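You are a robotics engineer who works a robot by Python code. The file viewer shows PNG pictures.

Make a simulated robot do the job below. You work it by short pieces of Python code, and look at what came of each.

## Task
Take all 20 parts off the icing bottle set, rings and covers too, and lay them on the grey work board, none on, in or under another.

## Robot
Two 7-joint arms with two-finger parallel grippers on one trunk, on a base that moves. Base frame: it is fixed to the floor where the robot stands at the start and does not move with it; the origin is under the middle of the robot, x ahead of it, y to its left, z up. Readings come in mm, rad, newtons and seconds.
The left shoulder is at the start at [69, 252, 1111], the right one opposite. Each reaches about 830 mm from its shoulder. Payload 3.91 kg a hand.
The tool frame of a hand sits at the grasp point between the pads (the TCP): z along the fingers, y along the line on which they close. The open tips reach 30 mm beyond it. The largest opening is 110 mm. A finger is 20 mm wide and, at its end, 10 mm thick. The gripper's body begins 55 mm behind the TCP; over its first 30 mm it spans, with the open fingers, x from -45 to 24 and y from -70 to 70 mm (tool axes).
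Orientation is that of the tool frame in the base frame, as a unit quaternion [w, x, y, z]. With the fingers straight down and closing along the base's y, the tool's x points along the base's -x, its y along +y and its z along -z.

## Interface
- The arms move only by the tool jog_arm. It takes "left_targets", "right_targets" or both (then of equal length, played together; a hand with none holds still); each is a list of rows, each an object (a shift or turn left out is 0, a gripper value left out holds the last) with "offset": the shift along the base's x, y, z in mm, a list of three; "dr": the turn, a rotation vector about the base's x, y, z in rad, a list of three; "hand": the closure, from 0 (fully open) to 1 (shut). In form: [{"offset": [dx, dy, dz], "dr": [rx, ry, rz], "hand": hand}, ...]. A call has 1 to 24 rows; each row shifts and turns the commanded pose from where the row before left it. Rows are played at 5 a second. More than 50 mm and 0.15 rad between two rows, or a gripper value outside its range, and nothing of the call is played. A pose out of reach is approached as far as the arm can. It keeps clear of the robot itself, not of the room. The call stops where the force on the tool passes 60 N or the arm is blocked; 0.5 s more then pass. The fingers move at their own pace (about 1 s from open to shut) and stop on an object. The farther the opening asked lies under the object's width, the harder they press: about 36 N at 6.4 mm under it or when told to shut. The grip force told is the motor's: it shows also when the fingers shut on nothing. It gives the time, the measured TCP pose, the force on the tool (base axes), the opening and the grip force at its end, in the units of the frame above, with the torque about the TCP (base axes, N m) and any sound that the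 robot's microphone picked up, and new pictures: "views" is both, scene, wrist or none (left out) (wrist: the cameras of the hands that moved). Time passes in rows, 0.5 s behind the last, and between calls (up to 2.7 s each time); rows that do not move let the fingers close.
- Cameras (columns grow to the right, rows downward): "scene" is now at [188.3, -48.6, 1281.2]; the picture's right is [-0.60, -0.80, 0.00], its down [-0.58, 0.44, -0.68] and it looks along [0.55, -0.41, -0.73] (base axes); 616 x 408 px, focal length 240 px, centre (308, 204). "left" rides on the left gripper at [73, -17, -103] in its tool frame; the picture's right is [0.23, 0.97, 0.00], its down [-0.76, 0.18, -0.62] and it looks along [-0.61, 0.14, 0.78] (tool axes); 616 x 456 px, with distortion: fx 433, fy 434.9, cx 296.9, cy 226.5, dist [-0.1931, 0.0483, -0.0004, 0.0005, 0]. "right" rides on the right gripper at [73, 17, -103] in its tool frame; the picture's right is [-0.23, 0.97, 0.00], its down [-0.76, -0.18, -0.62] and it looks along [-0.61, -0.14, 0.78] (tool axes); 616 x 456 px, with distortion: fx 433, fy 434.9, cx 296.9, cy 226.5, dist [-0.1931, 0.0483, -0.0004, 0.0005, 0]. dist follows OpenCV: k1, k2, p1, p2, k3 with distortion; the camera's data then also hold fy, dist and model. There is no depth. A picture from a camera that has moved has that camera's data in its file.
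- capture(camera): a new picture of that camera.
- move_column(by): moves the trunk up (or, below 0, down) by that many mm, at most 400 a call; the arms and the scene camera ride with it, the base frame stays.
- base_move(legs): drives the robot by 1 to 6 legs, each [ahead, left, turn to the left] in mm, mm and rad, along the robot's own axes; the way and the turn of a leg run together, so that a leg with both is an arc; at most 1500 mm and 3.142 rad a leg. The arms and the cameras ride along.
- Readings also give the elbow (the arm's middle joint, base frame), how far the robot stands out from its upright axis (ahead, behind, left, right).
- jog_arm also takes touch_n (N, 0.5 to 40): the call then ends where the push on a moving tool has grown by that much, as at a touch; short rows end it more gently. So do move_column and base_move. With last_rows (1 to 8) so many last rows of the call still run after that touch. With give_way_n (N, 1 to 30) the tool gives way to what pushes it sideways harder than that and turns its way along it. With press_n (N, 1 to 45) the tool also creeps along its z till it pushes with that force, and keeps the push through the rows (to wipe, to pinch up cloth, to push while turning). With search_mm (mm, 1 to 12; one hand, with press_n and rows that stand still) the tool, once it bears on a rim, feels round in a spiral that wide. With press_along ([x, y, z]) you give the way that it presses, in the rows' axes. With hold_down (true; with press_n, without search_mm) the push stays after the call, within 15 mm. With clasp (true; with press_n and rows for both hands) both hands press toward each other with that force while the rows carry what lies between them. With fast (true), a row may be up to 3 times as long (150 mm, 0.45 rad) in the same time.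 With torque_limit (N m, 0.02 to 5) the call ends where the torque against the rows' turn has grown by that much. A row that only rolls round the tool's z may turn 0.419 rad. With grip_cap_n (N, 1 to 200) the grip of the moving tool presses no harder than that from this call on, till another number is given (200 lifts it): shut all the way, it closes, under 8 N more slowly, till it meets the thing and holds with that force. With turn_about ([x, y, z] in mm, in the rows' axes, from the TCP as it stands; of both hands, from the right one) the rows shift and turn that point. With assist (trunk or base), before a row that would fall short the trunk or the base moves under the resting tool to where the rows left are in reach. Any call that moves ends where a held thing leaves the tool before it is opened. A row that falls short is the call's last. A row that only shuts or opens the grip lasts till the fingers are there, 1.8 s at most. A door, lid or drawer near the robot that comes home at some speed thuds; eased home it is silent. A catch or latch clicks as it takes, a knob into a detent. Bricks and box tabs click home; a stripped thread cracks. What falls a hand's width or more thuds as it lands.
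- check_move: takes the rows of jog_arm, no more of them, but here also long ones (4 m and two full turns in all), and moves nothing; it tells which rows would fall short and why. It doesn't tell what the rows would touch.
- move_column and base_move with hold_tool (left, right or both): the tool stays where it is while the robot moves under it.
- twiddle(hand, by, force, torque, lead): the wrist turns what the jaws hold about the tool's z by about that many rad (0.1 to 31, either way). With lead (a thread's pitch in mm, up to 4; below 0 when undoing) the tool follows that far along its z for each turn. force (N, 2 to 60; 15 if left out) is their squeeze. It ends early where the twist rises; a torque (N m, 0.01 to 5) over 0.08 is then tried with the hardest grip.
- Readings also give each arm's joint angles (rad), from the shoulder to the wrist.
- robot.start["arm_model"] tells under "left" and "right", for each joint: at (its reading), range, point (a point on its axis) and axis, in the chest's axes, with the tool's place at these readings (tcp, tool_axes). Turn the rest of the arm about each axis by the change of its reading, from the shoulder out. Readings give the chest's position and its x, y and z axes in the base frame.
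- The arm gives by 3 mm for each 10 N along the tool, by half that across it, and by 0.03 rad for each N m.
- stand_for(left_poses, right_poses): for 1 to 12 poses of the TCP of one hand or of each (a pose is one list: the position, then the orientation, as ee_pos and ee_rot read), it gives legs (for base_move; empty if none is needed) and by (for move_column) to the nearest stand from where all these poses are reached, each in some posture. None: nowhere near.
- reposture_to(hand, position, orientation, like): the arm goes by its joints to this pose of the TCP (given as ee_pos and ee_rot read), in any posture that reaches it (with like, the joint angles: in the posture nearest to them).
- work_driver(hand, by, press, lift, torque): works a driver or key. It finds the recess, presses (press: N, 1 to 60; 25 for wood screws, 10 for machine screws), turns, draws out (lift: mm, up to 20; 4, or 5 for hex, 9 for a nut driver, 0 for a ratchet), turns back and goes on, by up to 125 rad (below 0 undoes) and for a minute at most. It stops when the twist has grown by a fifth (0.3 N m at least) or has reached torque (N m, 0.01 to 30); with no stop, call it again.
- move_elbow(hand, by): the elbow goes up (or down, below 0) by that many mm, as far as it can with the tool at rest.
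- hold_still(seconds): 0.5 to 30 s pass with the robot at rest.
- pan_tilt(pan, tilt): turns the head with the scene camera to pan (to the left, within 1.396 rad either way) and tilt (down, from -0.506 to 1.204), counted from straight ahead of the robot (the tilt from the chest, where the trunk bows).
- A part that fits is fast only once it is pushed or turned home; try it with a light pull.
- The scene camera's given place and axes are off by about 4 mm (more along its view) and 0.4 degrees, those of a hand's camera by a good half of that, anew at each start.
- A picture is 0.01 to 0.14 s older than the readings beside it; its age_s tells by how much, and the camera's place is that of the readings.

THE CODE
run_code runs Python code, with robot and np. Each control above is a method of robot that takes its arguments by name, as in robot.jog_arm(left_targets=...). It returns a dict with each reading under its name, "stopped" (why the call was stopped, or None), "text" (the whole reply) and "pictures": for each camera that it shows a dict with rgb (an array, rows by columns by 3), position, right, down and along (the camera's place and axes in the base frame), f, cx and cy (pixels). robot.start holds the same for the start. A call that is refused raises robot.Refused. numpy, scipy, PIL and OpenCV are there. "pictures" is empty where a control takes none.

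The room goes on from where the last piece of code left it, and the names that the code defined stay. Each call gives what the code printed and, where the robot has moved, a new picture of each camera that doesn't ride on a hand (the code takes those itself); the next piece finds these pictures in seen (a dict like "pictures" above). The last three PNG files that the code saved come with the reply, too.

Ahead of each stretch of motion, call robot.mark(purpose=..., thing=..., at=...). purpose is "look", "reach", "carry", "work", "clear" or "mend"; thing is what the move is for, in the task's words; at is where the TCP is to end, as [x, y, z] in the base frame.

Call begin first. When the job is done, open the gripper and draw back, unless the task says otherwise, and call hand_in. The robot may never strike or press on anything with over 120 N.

Request:
begin()

```text
The code runs in /workdir/runs/start0.
t: 0.0
left_ee_pos: [430.5, -37.7, 1200.4]
left_ee_rot: [0.0, -0.002, 1.0, 0.0]
left_ft_force: [-0.9, -0.6, -0.9]
left_ft_torque: [-0.04, 0.02, 0.01]
left_width: 110.1
left_gripper_force: 0.0
left_joint angles: [2.477, 0.019, -1.199, 1.326, -1.239, 2.011, -1.681]
left_elbow: [370.8, 229.1, 1250.5]
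right_ee_pos: [277.4, -385.0, 1198.4]
right_ee_rot: [0.001, 0.0, 1.0, -0.001]
right_ft_force: [0.3, -0.2, -0.3]
right_ft_torque: [0.03, -0.04, 0.03]
right_width: 110.1
right_gripper_force: 0.1
right_joint angles: [0.867, 2.054, 0.339, 2.1, 2.368, -1.881, 0.654]
right_elbow: [40.0, -540.5, 1273.4]
trunk travel left (down, up): [-375.0, 139.0]
robot x, y, heading: [0.8, -0.1, 0.001]
stands out: [480.0, 300.0, 316.0, 622.0]
chest position: [52.1, -0.3, 1120.0]
chest axes: [[0.8749, 0.0, -0.4843], [0.0, 1.0, 0.0], [0.4843, 0.0, 0.8749]]
head pan, tilt: [-0.648, 0.817]
at 0 s; pictures: scene
```

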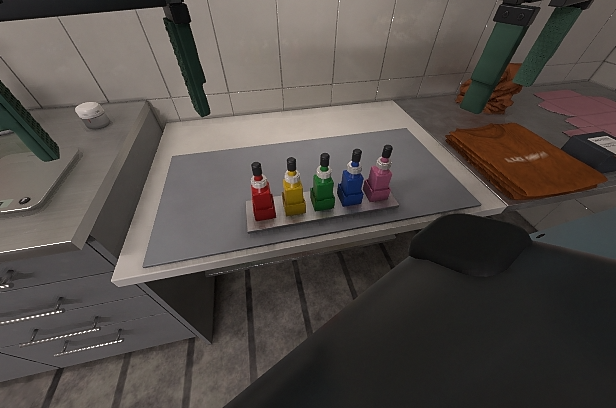

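```python
import numpy as np, cv2, json
from PIL import Image
print(robot.start.keys())
for k,v in robot.start.items():
    if k not in('pictures',): print(k, v)
pics={}
for c in ['scene','left','right']:
    r=robot.capture(camera=c)
    print(r.keys())
    p=r['pictures'][c]; pics[c]=p
    print({k:v for k,v in p.items() if k!='rgb'})
    Image.fromarray(p['rgb']).save(f'{c}0.png')
im=Image.fromarray(pics['scene']['rgb']).crop((220,125,420,255)).resize((1400,910),Image.BICUBIC); im.save('scene0.png')
```

```text
dict_keys(['stopped', 'text', 't', 'left_ee_pos', 'left_ee_rot', 'left_ft_force', 'left_ft_torque', 'left_width', 'left_gripper_force', 'left_joint angles', 'left_elbow', 'right_ee_pos', 'right_ee_rot', 'right_ft_force', 'right_ft_torque', 'right_width', 'right_gripper_force', 'right_joint angles', 'right_elbow', 'trunk travel left (down, up)', 'robot x, y, heading', 'stands out', 'chest position', 'chest axes', 'head pan, tilt', 'pictures', 'arm_model'])
stopped None
text t: 0.0
left_ee_pos: [430.5, -37.7, 1200.4]
left_ee_rot: [0.0, -0.002, 1.0, 0.0]
left_ft_force: [-0.9, -0.6, -0.9]
left_ft_torque: [-0.04, 0.02, 0.01]
left_width: 110.1
left_gripper_force: 0.0
left_joint angles: [2.477, 0.019, -1.199, 1.326, -1.239, 2.011, -1.681]
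left_elbow: [370.8, 229.1, 1250.5]
right_ee_pos: [277.4, -385.0, 1198.4]
right_ee_rot: [0.001, 0.0, 1.0, -0.001]
right_ft_force: [0.3, -0.2, -0.3]
right_ft_torque: [0.03, -0.04, 0.03]
right_width: 110.1
right_gripper_force: 0.1
right_joint angles: [0.867, 2.054, 0.339, 2.1, 2.368, -1.881, 0.654]
right_elbow: [40.0, -540.5, 1273.4]
trunk travel left (down, up): [-375.0, 139.0]
robot x, y, heading: [0.8, -0.1, 0.001]
stands out: [480.0, 300.0, 316.0, 622.0]
chest position: [52.1, -0.3, 1120.0]
chest axes: [[0.8749, 0.0, -0.4843], [0.0, 1.0, 0.0], [0.4843, 0.0, 0.8749]]
head pan, tilt: [-0.648, 0.817]
t 0.0
left_ee_pos [430.5, -37.7, 1200.4]
left_ee_rot [0.0, -0.002, 1.0, 0.0]
left_ft_force [-0.9, -0.6, -0.9]
left_ft_torque [-0.04, 0.02, 0.01]
left_width 110.1
left_gripper_force 0.0
left_joint angles [2.477, 0.019, -1.199, 1.326, -1.239, 2.011, -1.681]
left_elbow [370.8, 229.1, 1250.5]
right_ee_pos [277.4, -385.0, 1198.4]
right_ee_rot [0.001, 0.0, 1.0, -0.001]
right_ft_force [0.3, -0.2, -0.3]
right_ft_torque [0.03, -0.04, 0.03]
right_width 110.1
right_gripper_force 0.1
right_joint angles [0.867, 2.054, 0.339, 2.1, 2.368, -1.881, 0.654]
right_elbow [40.0, -540.5, 1273.4]
trunk travel left (down, up) [-375.0, 139.0]
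robot x, y, heading [0.8, -0.1, 0.001]
stands out [480.0, 300.0, 316.0, 622.0]
chest position [52.1, -0.3, 1120.0]
chest axes [[0.8749, 0.0, -0.4843], [0.0, 1.0, 0.0], [0.4843, 0.0, 0.8749]]
head pan, tilt [-0.648, 0.817]
arm_model {'left': {'at': [2.47627, 0.0199, -1.19887, 1.32697, -1.23831, 2.00992, -1.68145], 'range': [[-1.15192, 2.96706], [-0.40143, 2.56563], [-2.56563, 2.56563], [0.03491, 2.51327], [-2.86234, 2.86234], [-2.00713, 2.00713], [-3.00197, 3.00197]], 'point': [[20.0, 182.0, 0.0], [20.0, 252.0, 0.0], [81.6, 254.0, 78.5], [217.2, 230.7, 268.9], [225.6, 149.6, 331.6], [201.1, -38.2, 419.7], [227.7, -38.2, 371.6]], 'axis': [[0.0, -1.0, 0.0], [-0.7868, 0.0, 0.6173], [-0.6171, -0.02, -0.7866], [0.7375, -0.3633, -0.5694], [0.1173, 0.8991, -0.4218], [0.8694, 0.1124, 0.4812], [-0.4843, 0.0007, 0.8749]], 'slides': [False, False, False, False, False, False, False], 'tcp': [293.1, -38.3, 253.5], 'tool_axes': [[-0.8749, -0.0019, -0.4843], [-0.0013, 1.0, -0.0015], [0.4843, -0.0007, -0.8749]]}, 'right': {'at': [0.86708, 2.05495, 0.33912, 2.09911, 2.36911, -1.88077, 0.65467], 'range': [[-1.15192, 2.96706], [-0.40143, 2.56563], [-2.56563, 2.56563], [0.03491, 2.51327], [-2.86234, 2.86234], [-2.00713, 2.00713], [-3.00197, 3.00197]], 'point': [[20.0, -182.0, 0.0], [20.0, -252.0, 0.0], [-15.4, -340.4, 30.1], [-86.5, -541.9, 127.5], [-39.6, -505.5, 211.4], [67.4, -384.4, 343.8], [94.2, -384.4, 295.7]], 'axis': [[0.0, -1.0, 0.0], [-0.6471, 0.0, -0.7624], [-0.3549, -0.8851, 0.3012], [-0.8516, 0.439, 0.2865], [0.5121, 0.5799, 0.6337], [0.5317, -0.7934, 0.2963], [0.4863, -0.0004, -0.8738]], 'slides': [False, False, False, False, False, False, False], 'tcp': [159.8, -384.4, 177.7], 'tool_axes': [[-0.8738, 0.0002, -0.4863], [0.0004, 1.0, -0.0003], [0.4863, -0.0004, -0.8738]]}}
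dict_keys(['stopped', 'text', 'taken', 'pictures'])
{'position': array([ 188.3,  -48.6, 1281.2]), 'right': array([-0.6031, -0.7976,  0.    ]), 'down': array([-0.5815,  0.4397, -0.6845]), 'along': array([ 0.546 , -0.4128, -0.729 ]), 'f': 240.1, 'cx': 308.0, 'cy': 204.0, 'age_s': 0.031}
dict_keys(['stopped', 'text', 'taken', 'pictures'])
{'position': array([ 357.2,  -57. , 1304.1]), 'right': array([-0.23  ,  0.9732, -0.0013]), 'down': array([0.7605, 0.1805, 0.6239]), 'along': array([ 0.6074,  0.1426, -0.7815]), 'f': 433.0, 'cx': 296.9, 'cy': 226.5, 'fy': 434.9, 'dist': array([-0.1931,  0.0483, -0.0004,  0.0005,  0.    ]), 'model': 'radial', 'age_s': 0.032}
dict_keys(['stopped', 'text', 'taken', 'pictures'])
{'position': array([ 203.2, -367.6, 1300.5]), 'right': array([ 2.267e-01,  9.740e-01, -8.000e-04]), 'down': array([ 0.7606, -0.1766,  0.6246]), 'along': array([ 0.6083, -0.1422, -0.7809]), 'f': 433.0, 'cx': 296.9, 'cy': 226.5, 'fy': 434.9, 'dist': array([-0.1931,  0.0483, -0.0004,  0.0005,  0.    ]), 'model': 'radial', 'age_s': 0.018}
at 0 s; pictures: left0.png, right0.png, scene0.png
```

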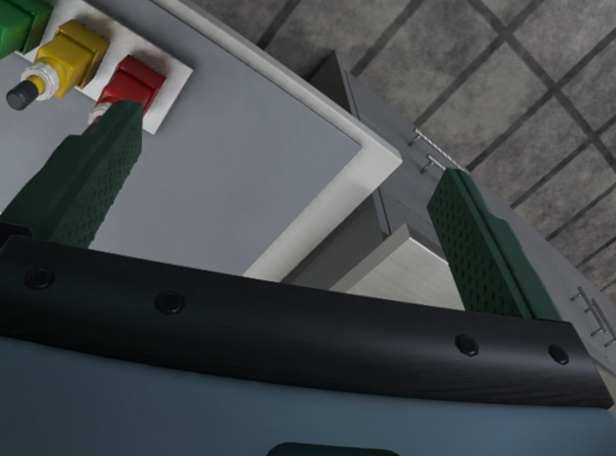

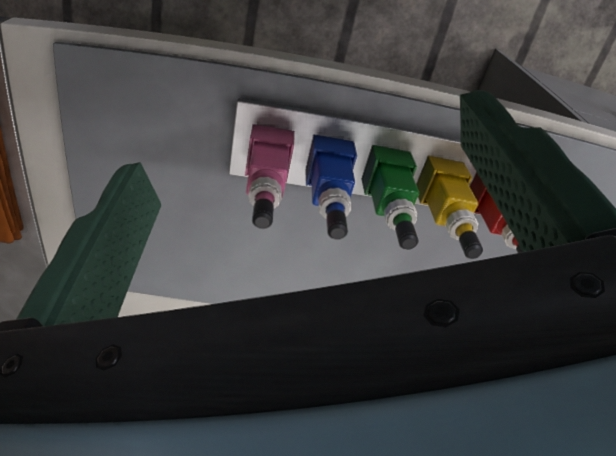

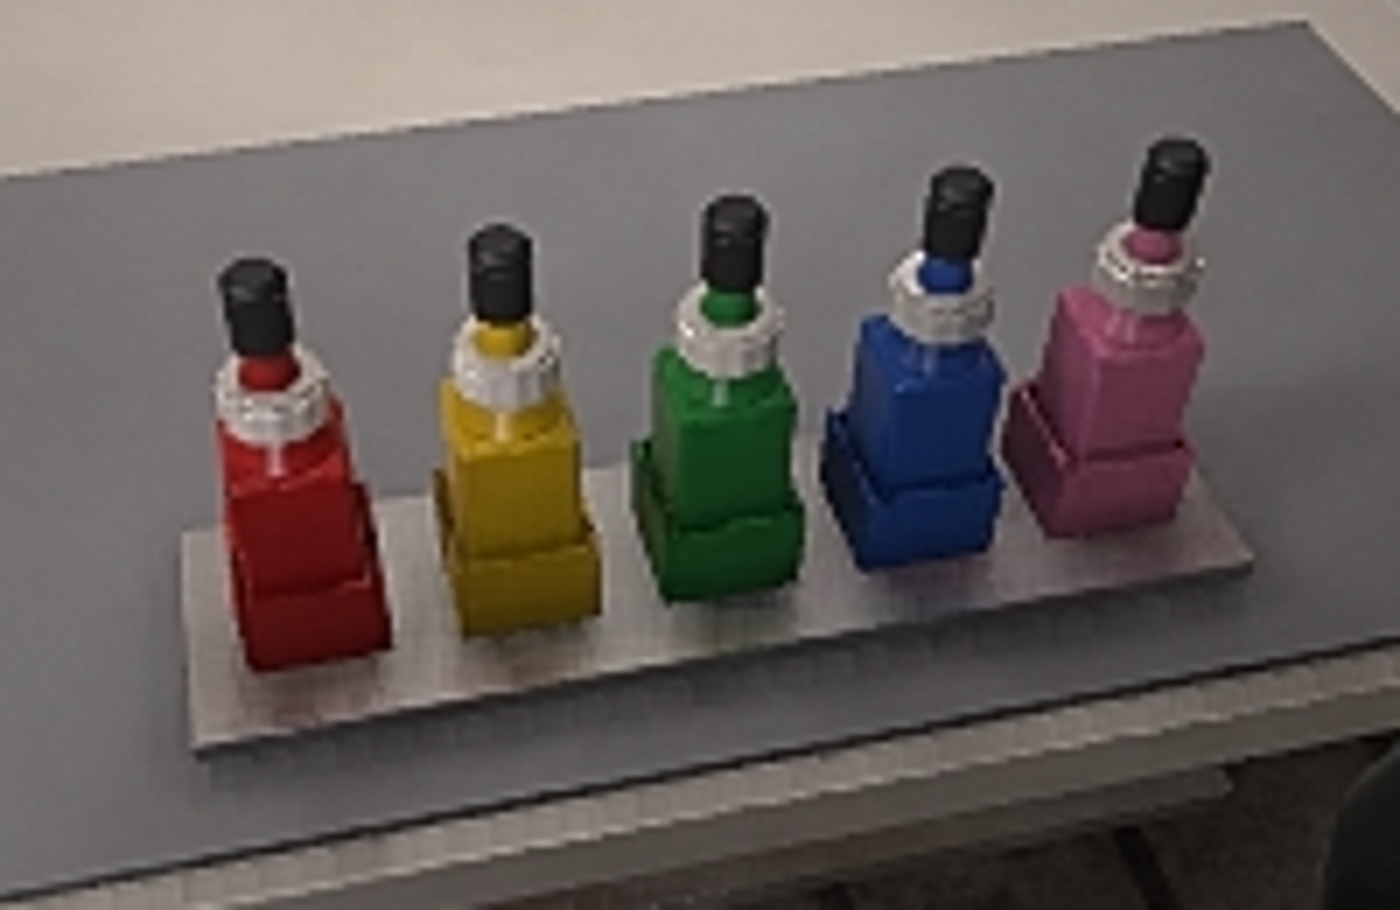

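```python
Image.fromarray(pics['right']['rgb']).crop((220,90,520,270)).resize((1500,900),Image.BICUBIC).save('a.png')
Image.fromarray(pics['left']['rgb']).crop((0,0,210,150)).resize((1260,900),Image.BICUBIC).save('b.png')
Image.fromarray(pics['scene']['rgb']).resize((1540,1020),Image.BICUBIC).save('c.png')
```

```text
at 0 s; pictures: a.png, b.png, c.png
```

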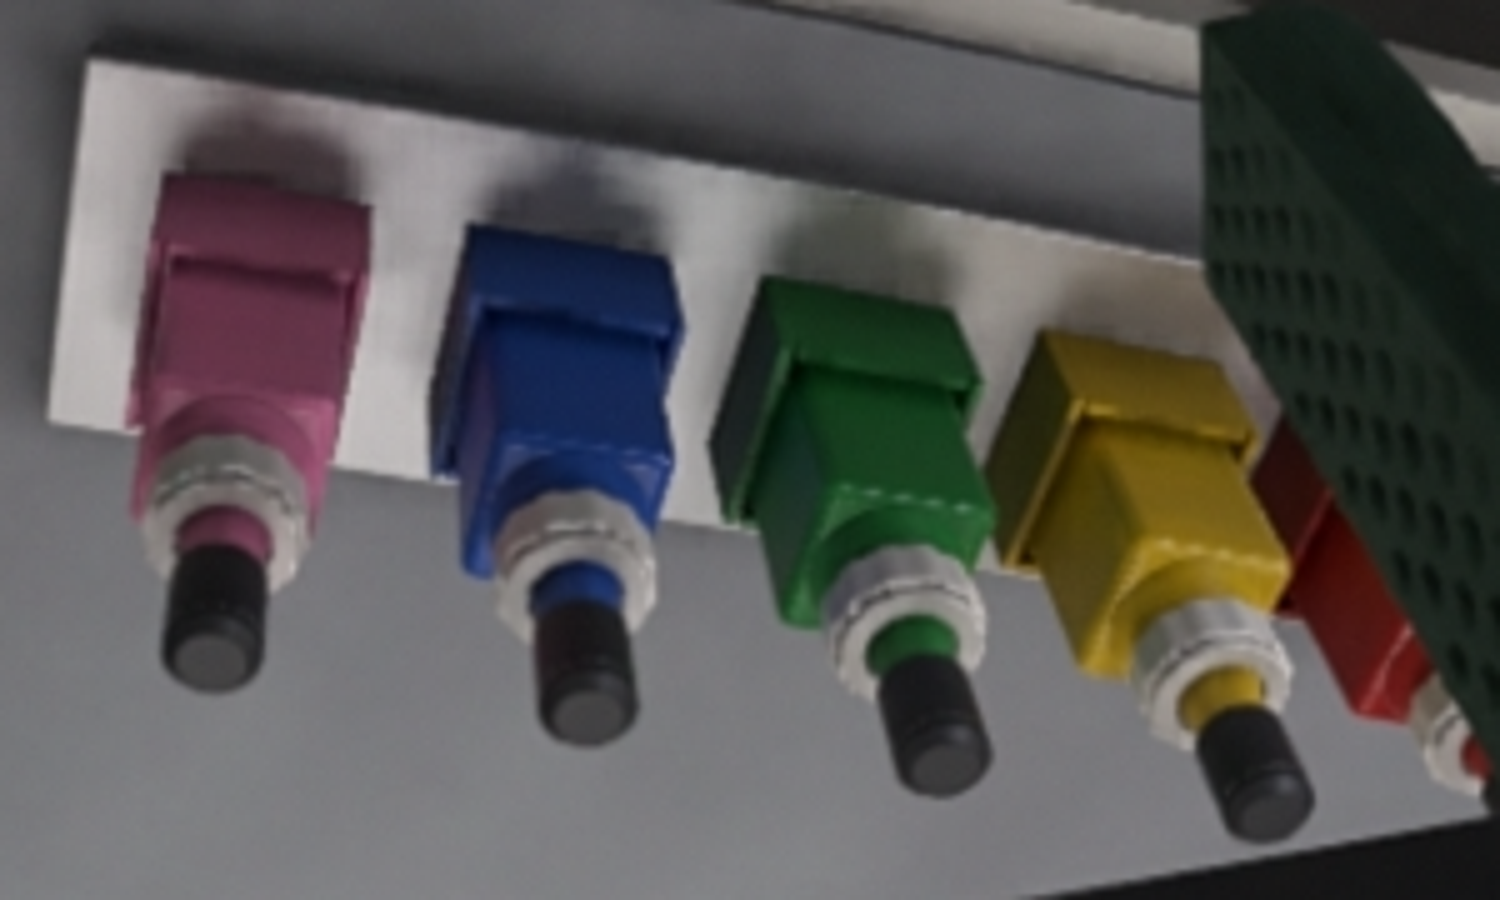

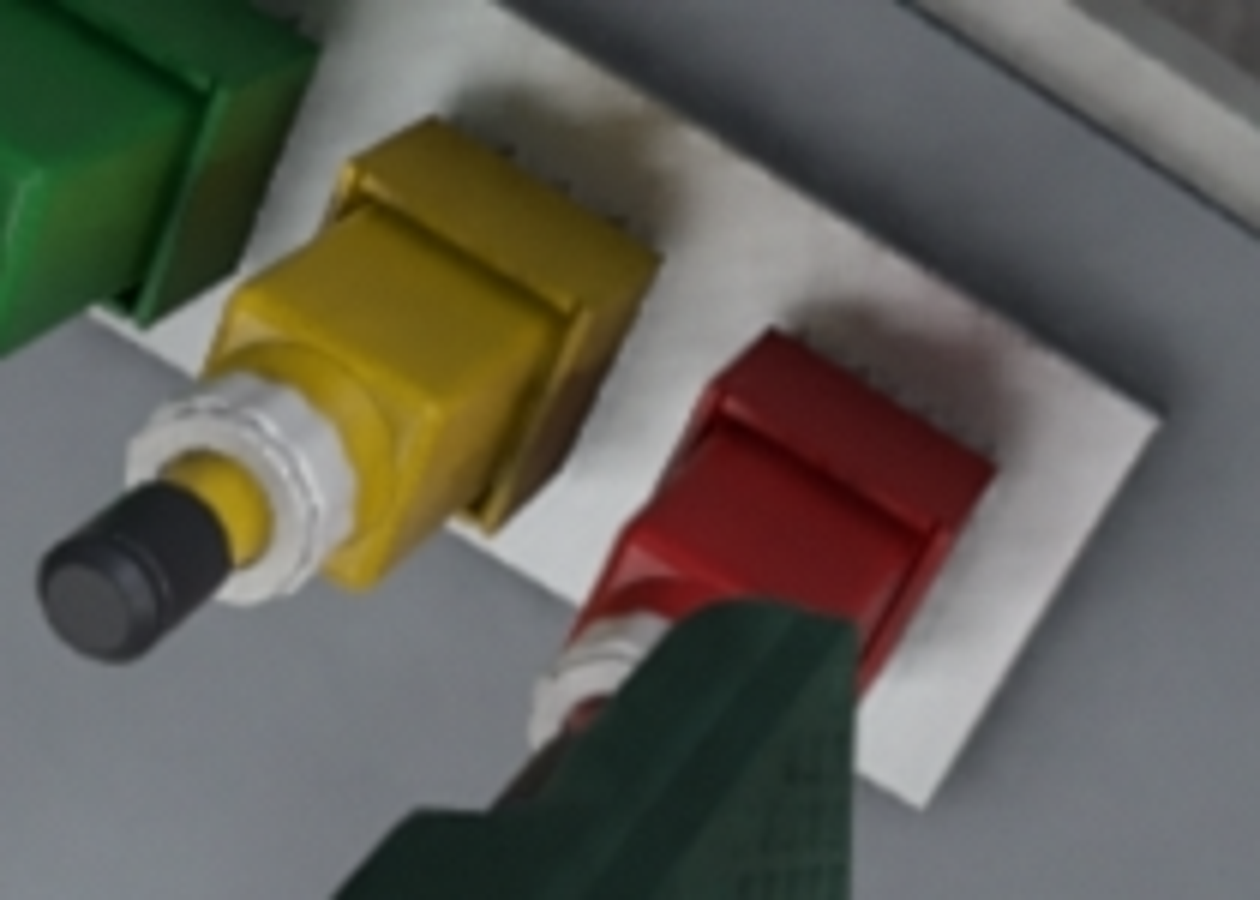

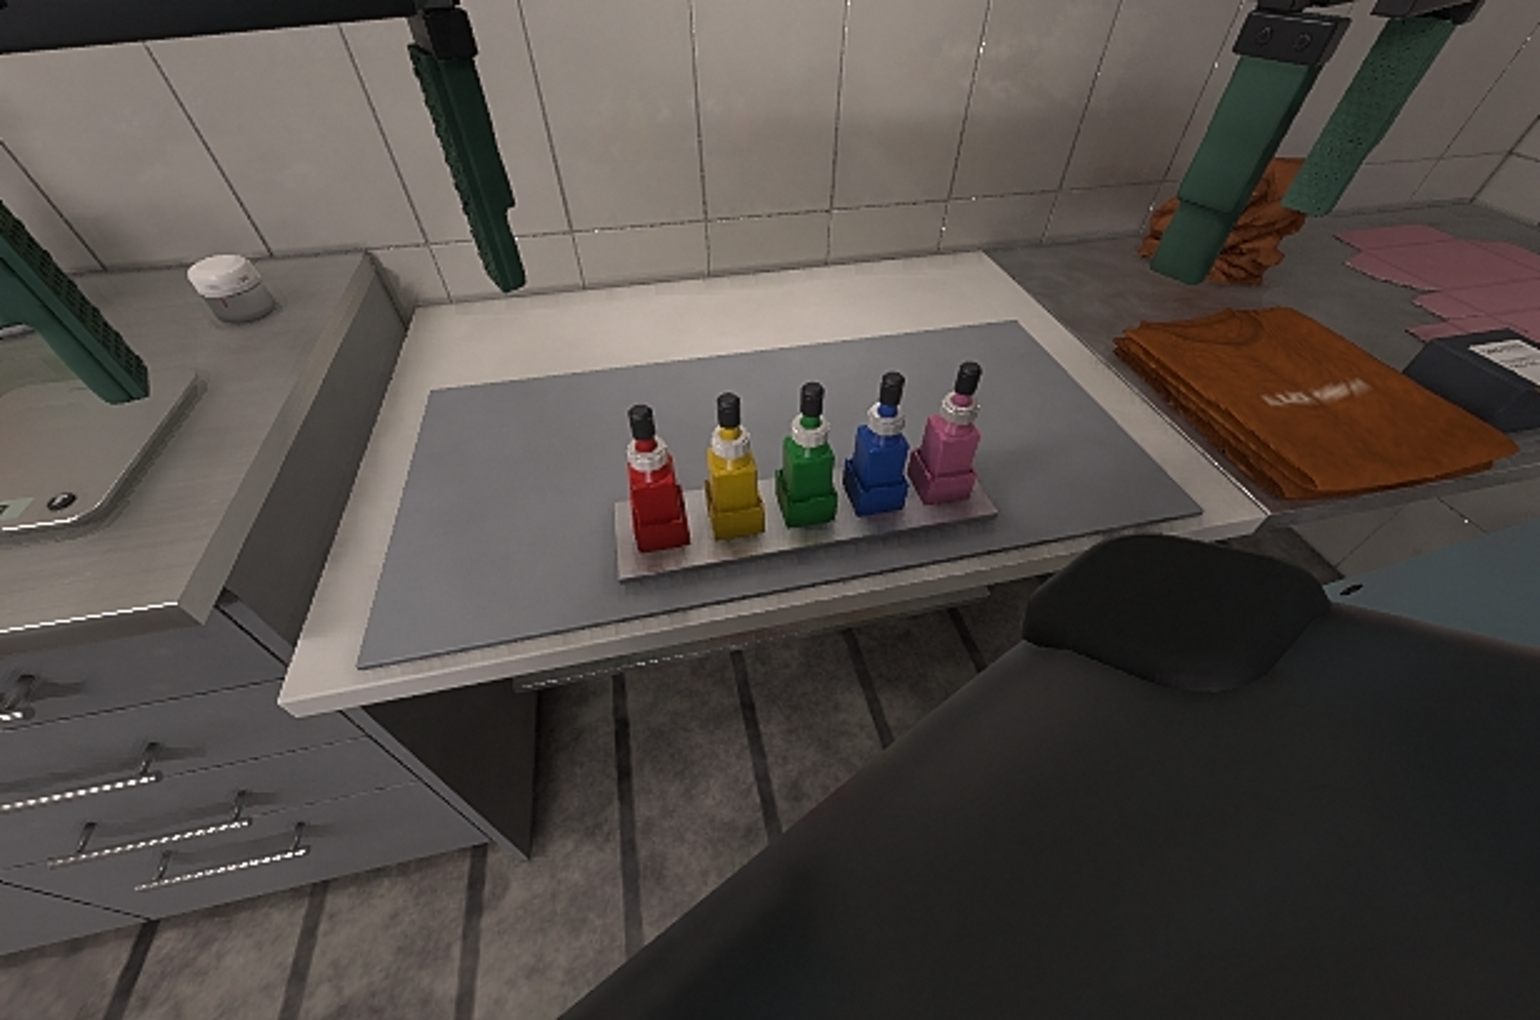

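```python
from scipy.spatial.transform import Rotation as Rot
from scipy.optimize import least_squares
np.set_printoptions(precision=2,suppress=True)
def camR(p):
    M=np.array([p['right'],p['down'],p['along']],float)
    U,_,Vt=np.linalg.svd(M); return U@Vt
def ray(p,u,v):
    fy=p.get('fy',p['f'])
    x=(u-p['cx'])/p['f']; y=(v-p['cy'])/fy
    if 'dist' in p:
        K=np.array([[p['f'],0,p['cx']],[0,fy,p['cy']],[0,0,1.]])
        x,y=cv2.undistortPointsIter(np.array([[[u,v]]],float),K,np.array(p['dist'],float),None,None,(3,50,1e-9))[0,0]
    d=camR(p).T@np.array([x,y,1.]); return np.array(p['position'],float),d/np.linalg.norm(d)
def proj(p,X):
    X=np.atleast_2d(X).astype(float)
    c=(X-p['position'])@camR(p).T
    x=c[:,0]/c[:,2]; y=c[:,1]/c[:,2]
    if 'dist' in p:
        k1,k2,p1,p2,k3=p['dist']; r2=x*x+y*y; s=1+k1*r2+k2*r2**2+k3*r2**3
        x,y=x*s+2*p1*x*y+p2*(r2+2*x*x), y*s+p1*(r2+2*y*y)+2*p2*x*y
    return np.stack([p['f']*x+p['cx'],p.get('fy',p['f'])*y+p['cy']],1)
def tri(obs):
    A=np.zeros((3,3));b=np.zeros(3);rs=[]
    for p,u,v in obs:
        o,d=ray(p,u,v); M=np.eye(3)-np.outer(d,d); A+=M;b+=M@o; rs.append((o,M))
    X=np.linalg.solve(A,b); return X,[round(float(np.linalg.norm(M@(X-o))),1) for o,M in rs]
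def onz(p,u,v,z):
    o,d=ray(p,u,v); return o+d*(z-o[2])/d[2]
S,L,Rr=pics['scene'],pics['left'],pics['right']
s7=lambda u,v:(S,220+u/7,125+v/7)
r5=lambda u,v:(Rr,220+u/5,90+v/5)
l6=lambda u,v:(L,u/6,v/6)
s25=lambda u,v:(S,u/2.5,v/2.5)
print('yellow',tri([s7(500,238),r5(1272,813),l6(88,606)]))
print('yellow LR',tri([r5(1272,813),l6(88,606)]))
print('green',tri([s7(735,209),r5(944,768)]))
print('blue',tri([s7(962,180),r5(587,714)]))
print('pink',tri([s7(1178,151),r5(212,660)]))
print('plate near right',tri([s7(1252,560),r5(90,60)]))
print('plate near left',tri([s7(194,748),l6(1160,422)]))
print('plate far left',tri([s7(182,535),l6(922,808)]))
print('board near left',tri([s25(358,665),(L,362,146)]))
print('board near right',tri([s25(1202,513),(Rr,54,42)]))
print('board far right',tri([s25(1017,320),(Rr,79,284)]))
print('table near left',tri([s25(278,702),(L,401,158)]))
print('table near right',tri([s25(1268,514),(Rr,3,22)]))
```

```text
yellow (array([ 524.56, -258.59,  988.78]), [3.5, 4.2, 3.2])
yellow LR (array([ 526.58, -257.56,  984.97]), [2.9, 2.9])
green (array([ 492.66, -323.79,  990.14]), [2.2, 2.2])
blue (array([ 464.62, -389.13,  988.73]), [2.1, 2.1])
pink (array([ 436.63, -454.31,  987.98]), [1.8, 1.8])
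plate near right (array([ 374.42, -474.89,  842.9 ]), [2.5, 2.5])
plate near left (array([ 531.17, -134.77,  841.16]), [1.7, 1.7])
plate far left (array([ 620.05, -175.14,  840.89]), [2.5, 2.5])
board near left (array([574.51,  71.22, 849.72]), [1.5, 1.5])
board near right (array([ 253.77, -662.89,  824.24]), [2.5, 2.5])
board far right (array([ 626.05, -852.71,  811.59]), [2.9, 2.9])
table near left (array([580.6 , 126.18, 845.75]), [0.5, 0.5])
table near right (array([ 211.97, -709.27,  829.09]), [2.1, 2.1])
at 0 s; pictures: none, as the robot has not moved
```

```python
print('counter corner',tri([s25(178,602),(L,408,224)]))
th=-0.415; dxy=np.array([33.7,-121.9])
V=np.array([[np.sin(th)/th,-(1-np.cos(th))/th],[(1-np.cos(th))/th,np.sin(th)/th]])
v=np.linalg.solve(V,dxy); print(v)
Rz2=np.array([[np.cos(th),-np.sin(th)],[np.sin(th),np.cos(th)]])
e=Rz2@np.array([277.4,-385.])+dxy
robot.mark(purpose='reach',thing='icing bottle set',at=[float(e[0]),float(e[1]),1198.])
r=robot.base_move(legs=[[float(v[0]),float(v[1]),th]])
print(r['text'])
S1=r['pictures']['scene']
r=robot.pan_tilt(pan=0.0,tilt=0.87)
print(r['text'])
last=r
def cap(c): return robot.capture(camera=c)['pictures'][c]
S2,L2,R2=cap('scene'),cap('left'),cap('right')
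def save(p,name,box=None,k=2):
    im=Image.fromarray(p['rgb'])
    if box: im=im.crop(box)
    im.resize((int(im.width*k),int(im.height*k)),Image.BICUBIC).save(name)
save(L2,'a.png');save(R2,'b.png');save(S2,'c.png',k=2.5)
```

```text
counter corner (array([600.31, 121.89, 953.51]), [2.6, 2.6])
[  58.51 -113.15]
t: 2.0
left_ee_pos: [413.1, -329.2, 1199.6]
left_ee_rot: [0.0, 0.204, 0.979, -0.001]
left_ft_force: [-0.2, -1.0, -0.2]
left_ft_torque: [0.0, 0.04, -0.01]
left_width: 110.1
left_gripper_force: 0.1
left_joint angles: [2.477, 0.021, -1.199, 1.326, -1.239, 2.011, -1.681]
left_elbow: [466.4, -57.0, 1247.4]
right_ee_pos: [132.4, -584.7, 1197.8]
right_ee_rot: [0.001, 0.206, 0.979, 0.0]
right_ft_force: [0.1, 0.1, 0.4]
right_ft_torque: [0.02, 0.01, 0.0]
right_width: 110.1
right_gripper_force: 0.1
right_joint angles: [0.867, 2.054, 0.339, 2.1, 2.368, -1.881, 0.654]
right_elbow: [-148.1, -634.4, 1274.9]
trunk travel left (down, up): [-375.0, 139.0]
robot x, y, heading: [29.6, -120.5, -0.411]
stands out: [480.0, 299.0, 316.0, 623.0]
chest position: [80.4, -143.2, 1119.8]
chest axes: [[0.8014, -0.3507, -0.4845], [0.4011, 0.916, 0.0005], [0.4437, -0.1947, 0.8748]]
head pan, tilt: [-0.648, 0.817]
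t: 3.4
left_ee_pos: [413.0, -329.0, 1199.7]
left_ee_rot: [0.001, 0.205, 0.979, 0.0]
left_ft_force: [0.2, -0.1, -0.8]
left_ft_torque: [0.0, -0.01, -0.02]
left_width: 110.1
left_gripper_force: 0.1
left_joint angles: [2.477, 0.019, -1.199, 1.326, -1.239, 2.011, -1.681]
left_elbow: [466.4, -57.0, 1247.4]
right_ee_pos: [132.2, -584.4, 1198.0]
right_ee_rot: [0.001, 0.206, 0.979, 0.0]
right_ft_force: [-1.0, 0.1, -0.5]
right_ft_torque: [0.01, 0.05, 0.0]
right_width: 110.1
right_gripper_force: 0.1
right_joint angles: [0.867, 2.054, 0.339, 2.1, 2.368, -1.881, 0.654]
right_elbow: [-148.1, -634.4, 1274.9]
trunk travel left (down, up): [-375.0, 139.0]
robot x, y, heading: [29.7, -120.7, -0.413]
stands out: [480.0, 300.0, 316.0, 622.0]
chest position: [80.4, -142.9, 1119.8]
chest axes: [[0.8013, -0.3512, -0.4843], [0.4014, 0.9159, 0.0], [0.4436, -0.1944, 0.8749]]
head pan, tilt: [-0.002, 0.869]
at 3 s; pictures: scene, a.png, b.png, c.png
```

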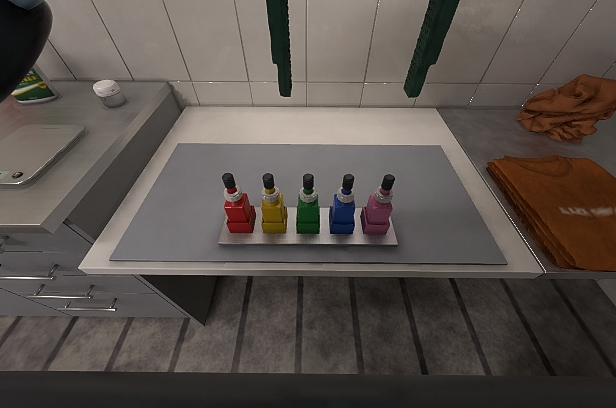

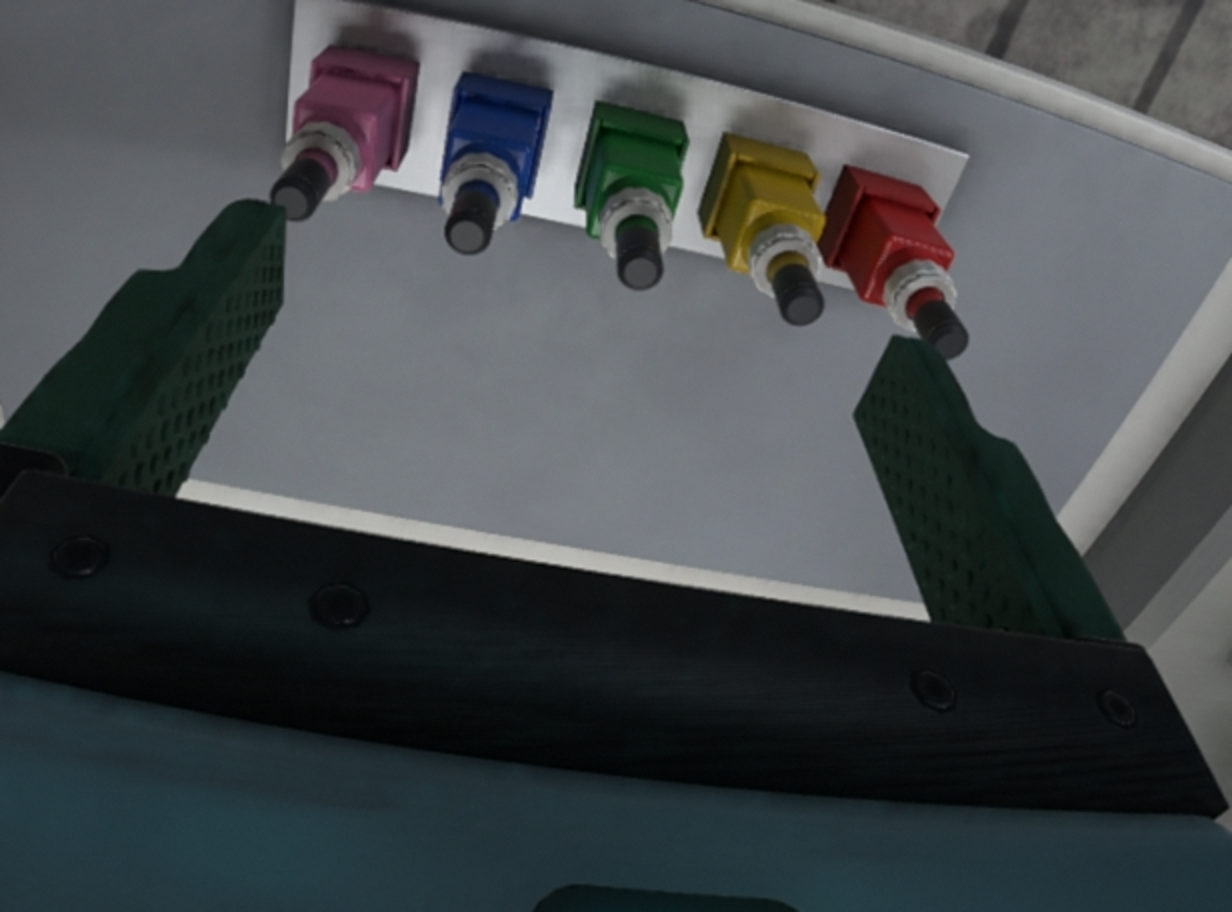

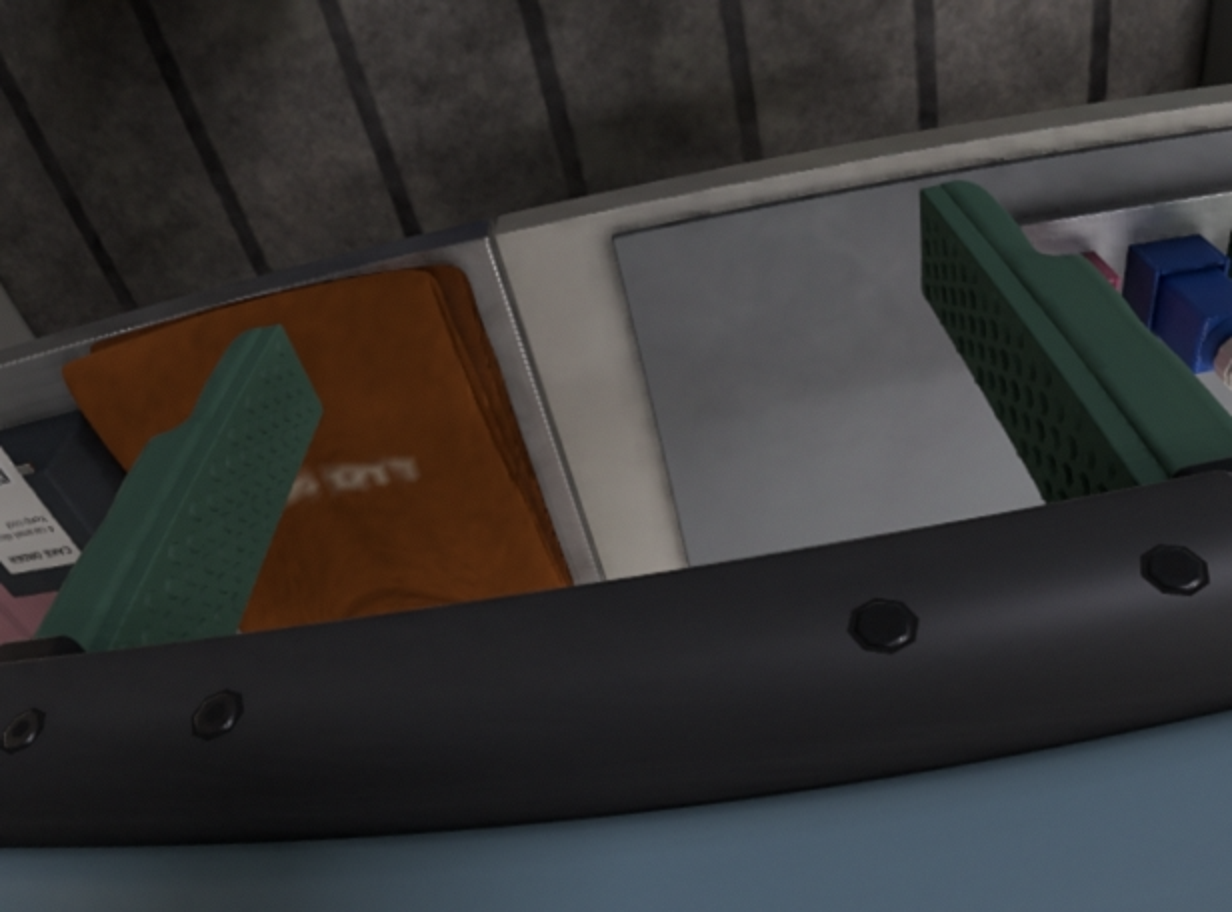

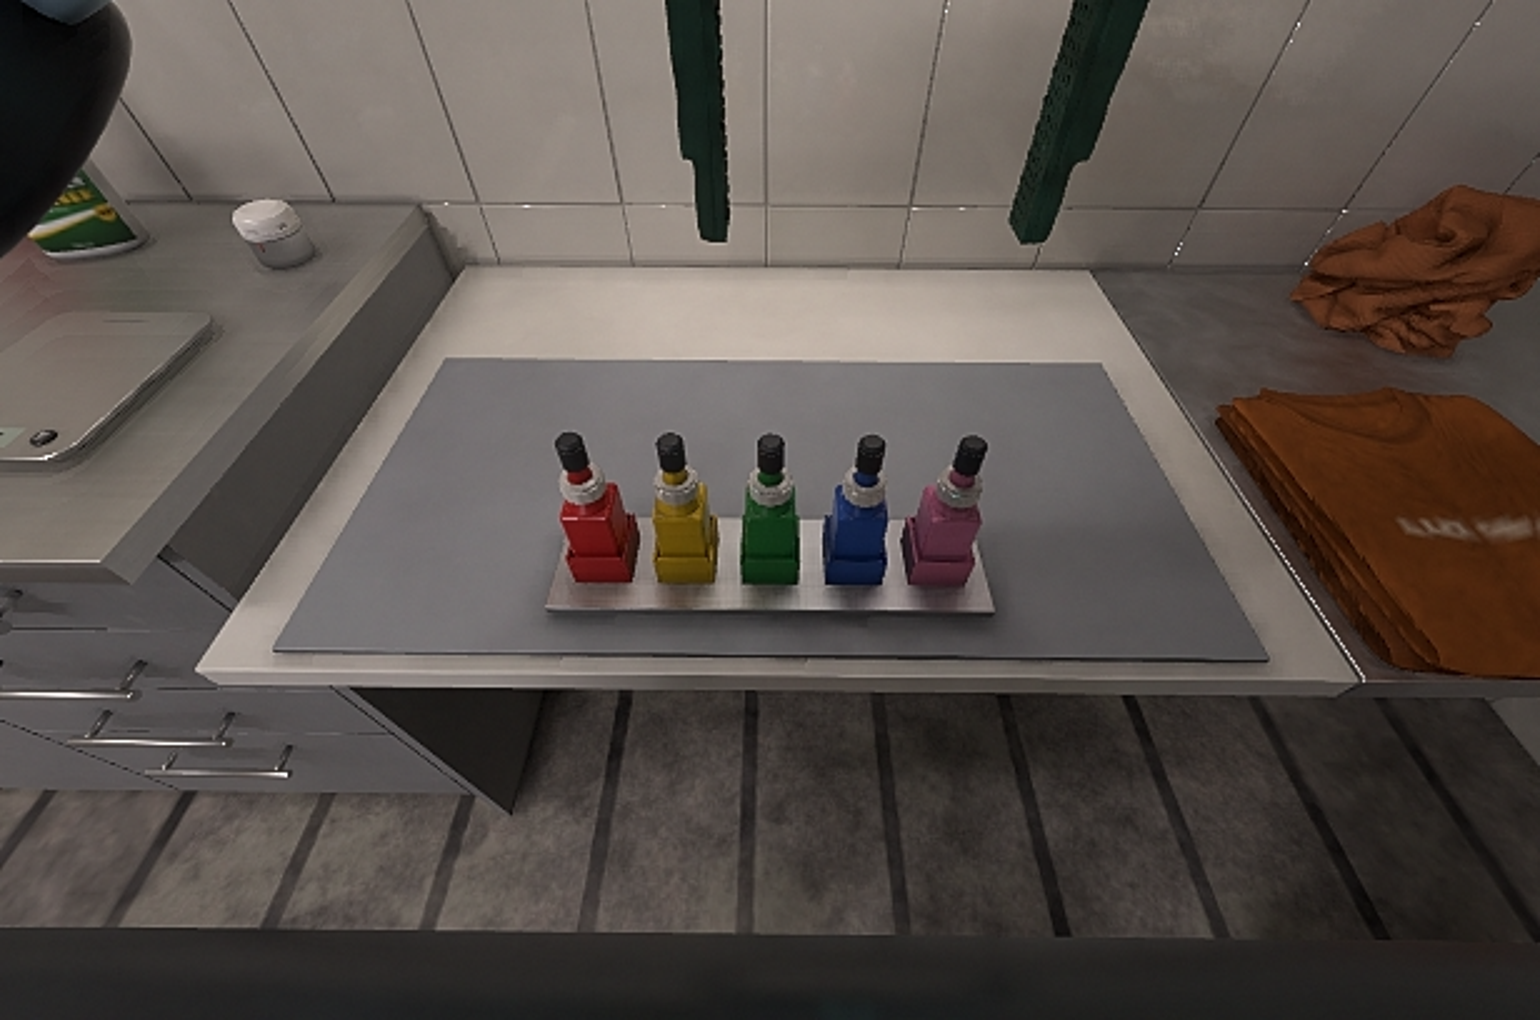

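```python
def avgcap(c,n=6):
    ps=[cap(c) for _ in range(n)]
    p=dict(ps[-1]); p['rgb']=np.mean([q['rgb'].astype(float) for q in ps],0).round().astype(np.uint8)
    for k in ('position','right','down','along'): p[k]=np.mean([q[k] for q in ps],0)
    return p
S2,L2,R2=avgcap('scene'),avgcap('left'),avgcap('right')
def saveg(p,name,box=None,k=2,g=0.75):
    a=(255*(p['rgb']/255.)**g).astype(np.uint8)
    save({'rgb':a},name,box,k)
saveg(S2,'a.png',(210,160,410,260),7)
saveg(L2,'b.png',(125,0,325,160),7)
saveg(L2,'c.png',(300,40,500,200),7)
```

```text
at 3 s; pictures: a.png, b.png, c.png
```

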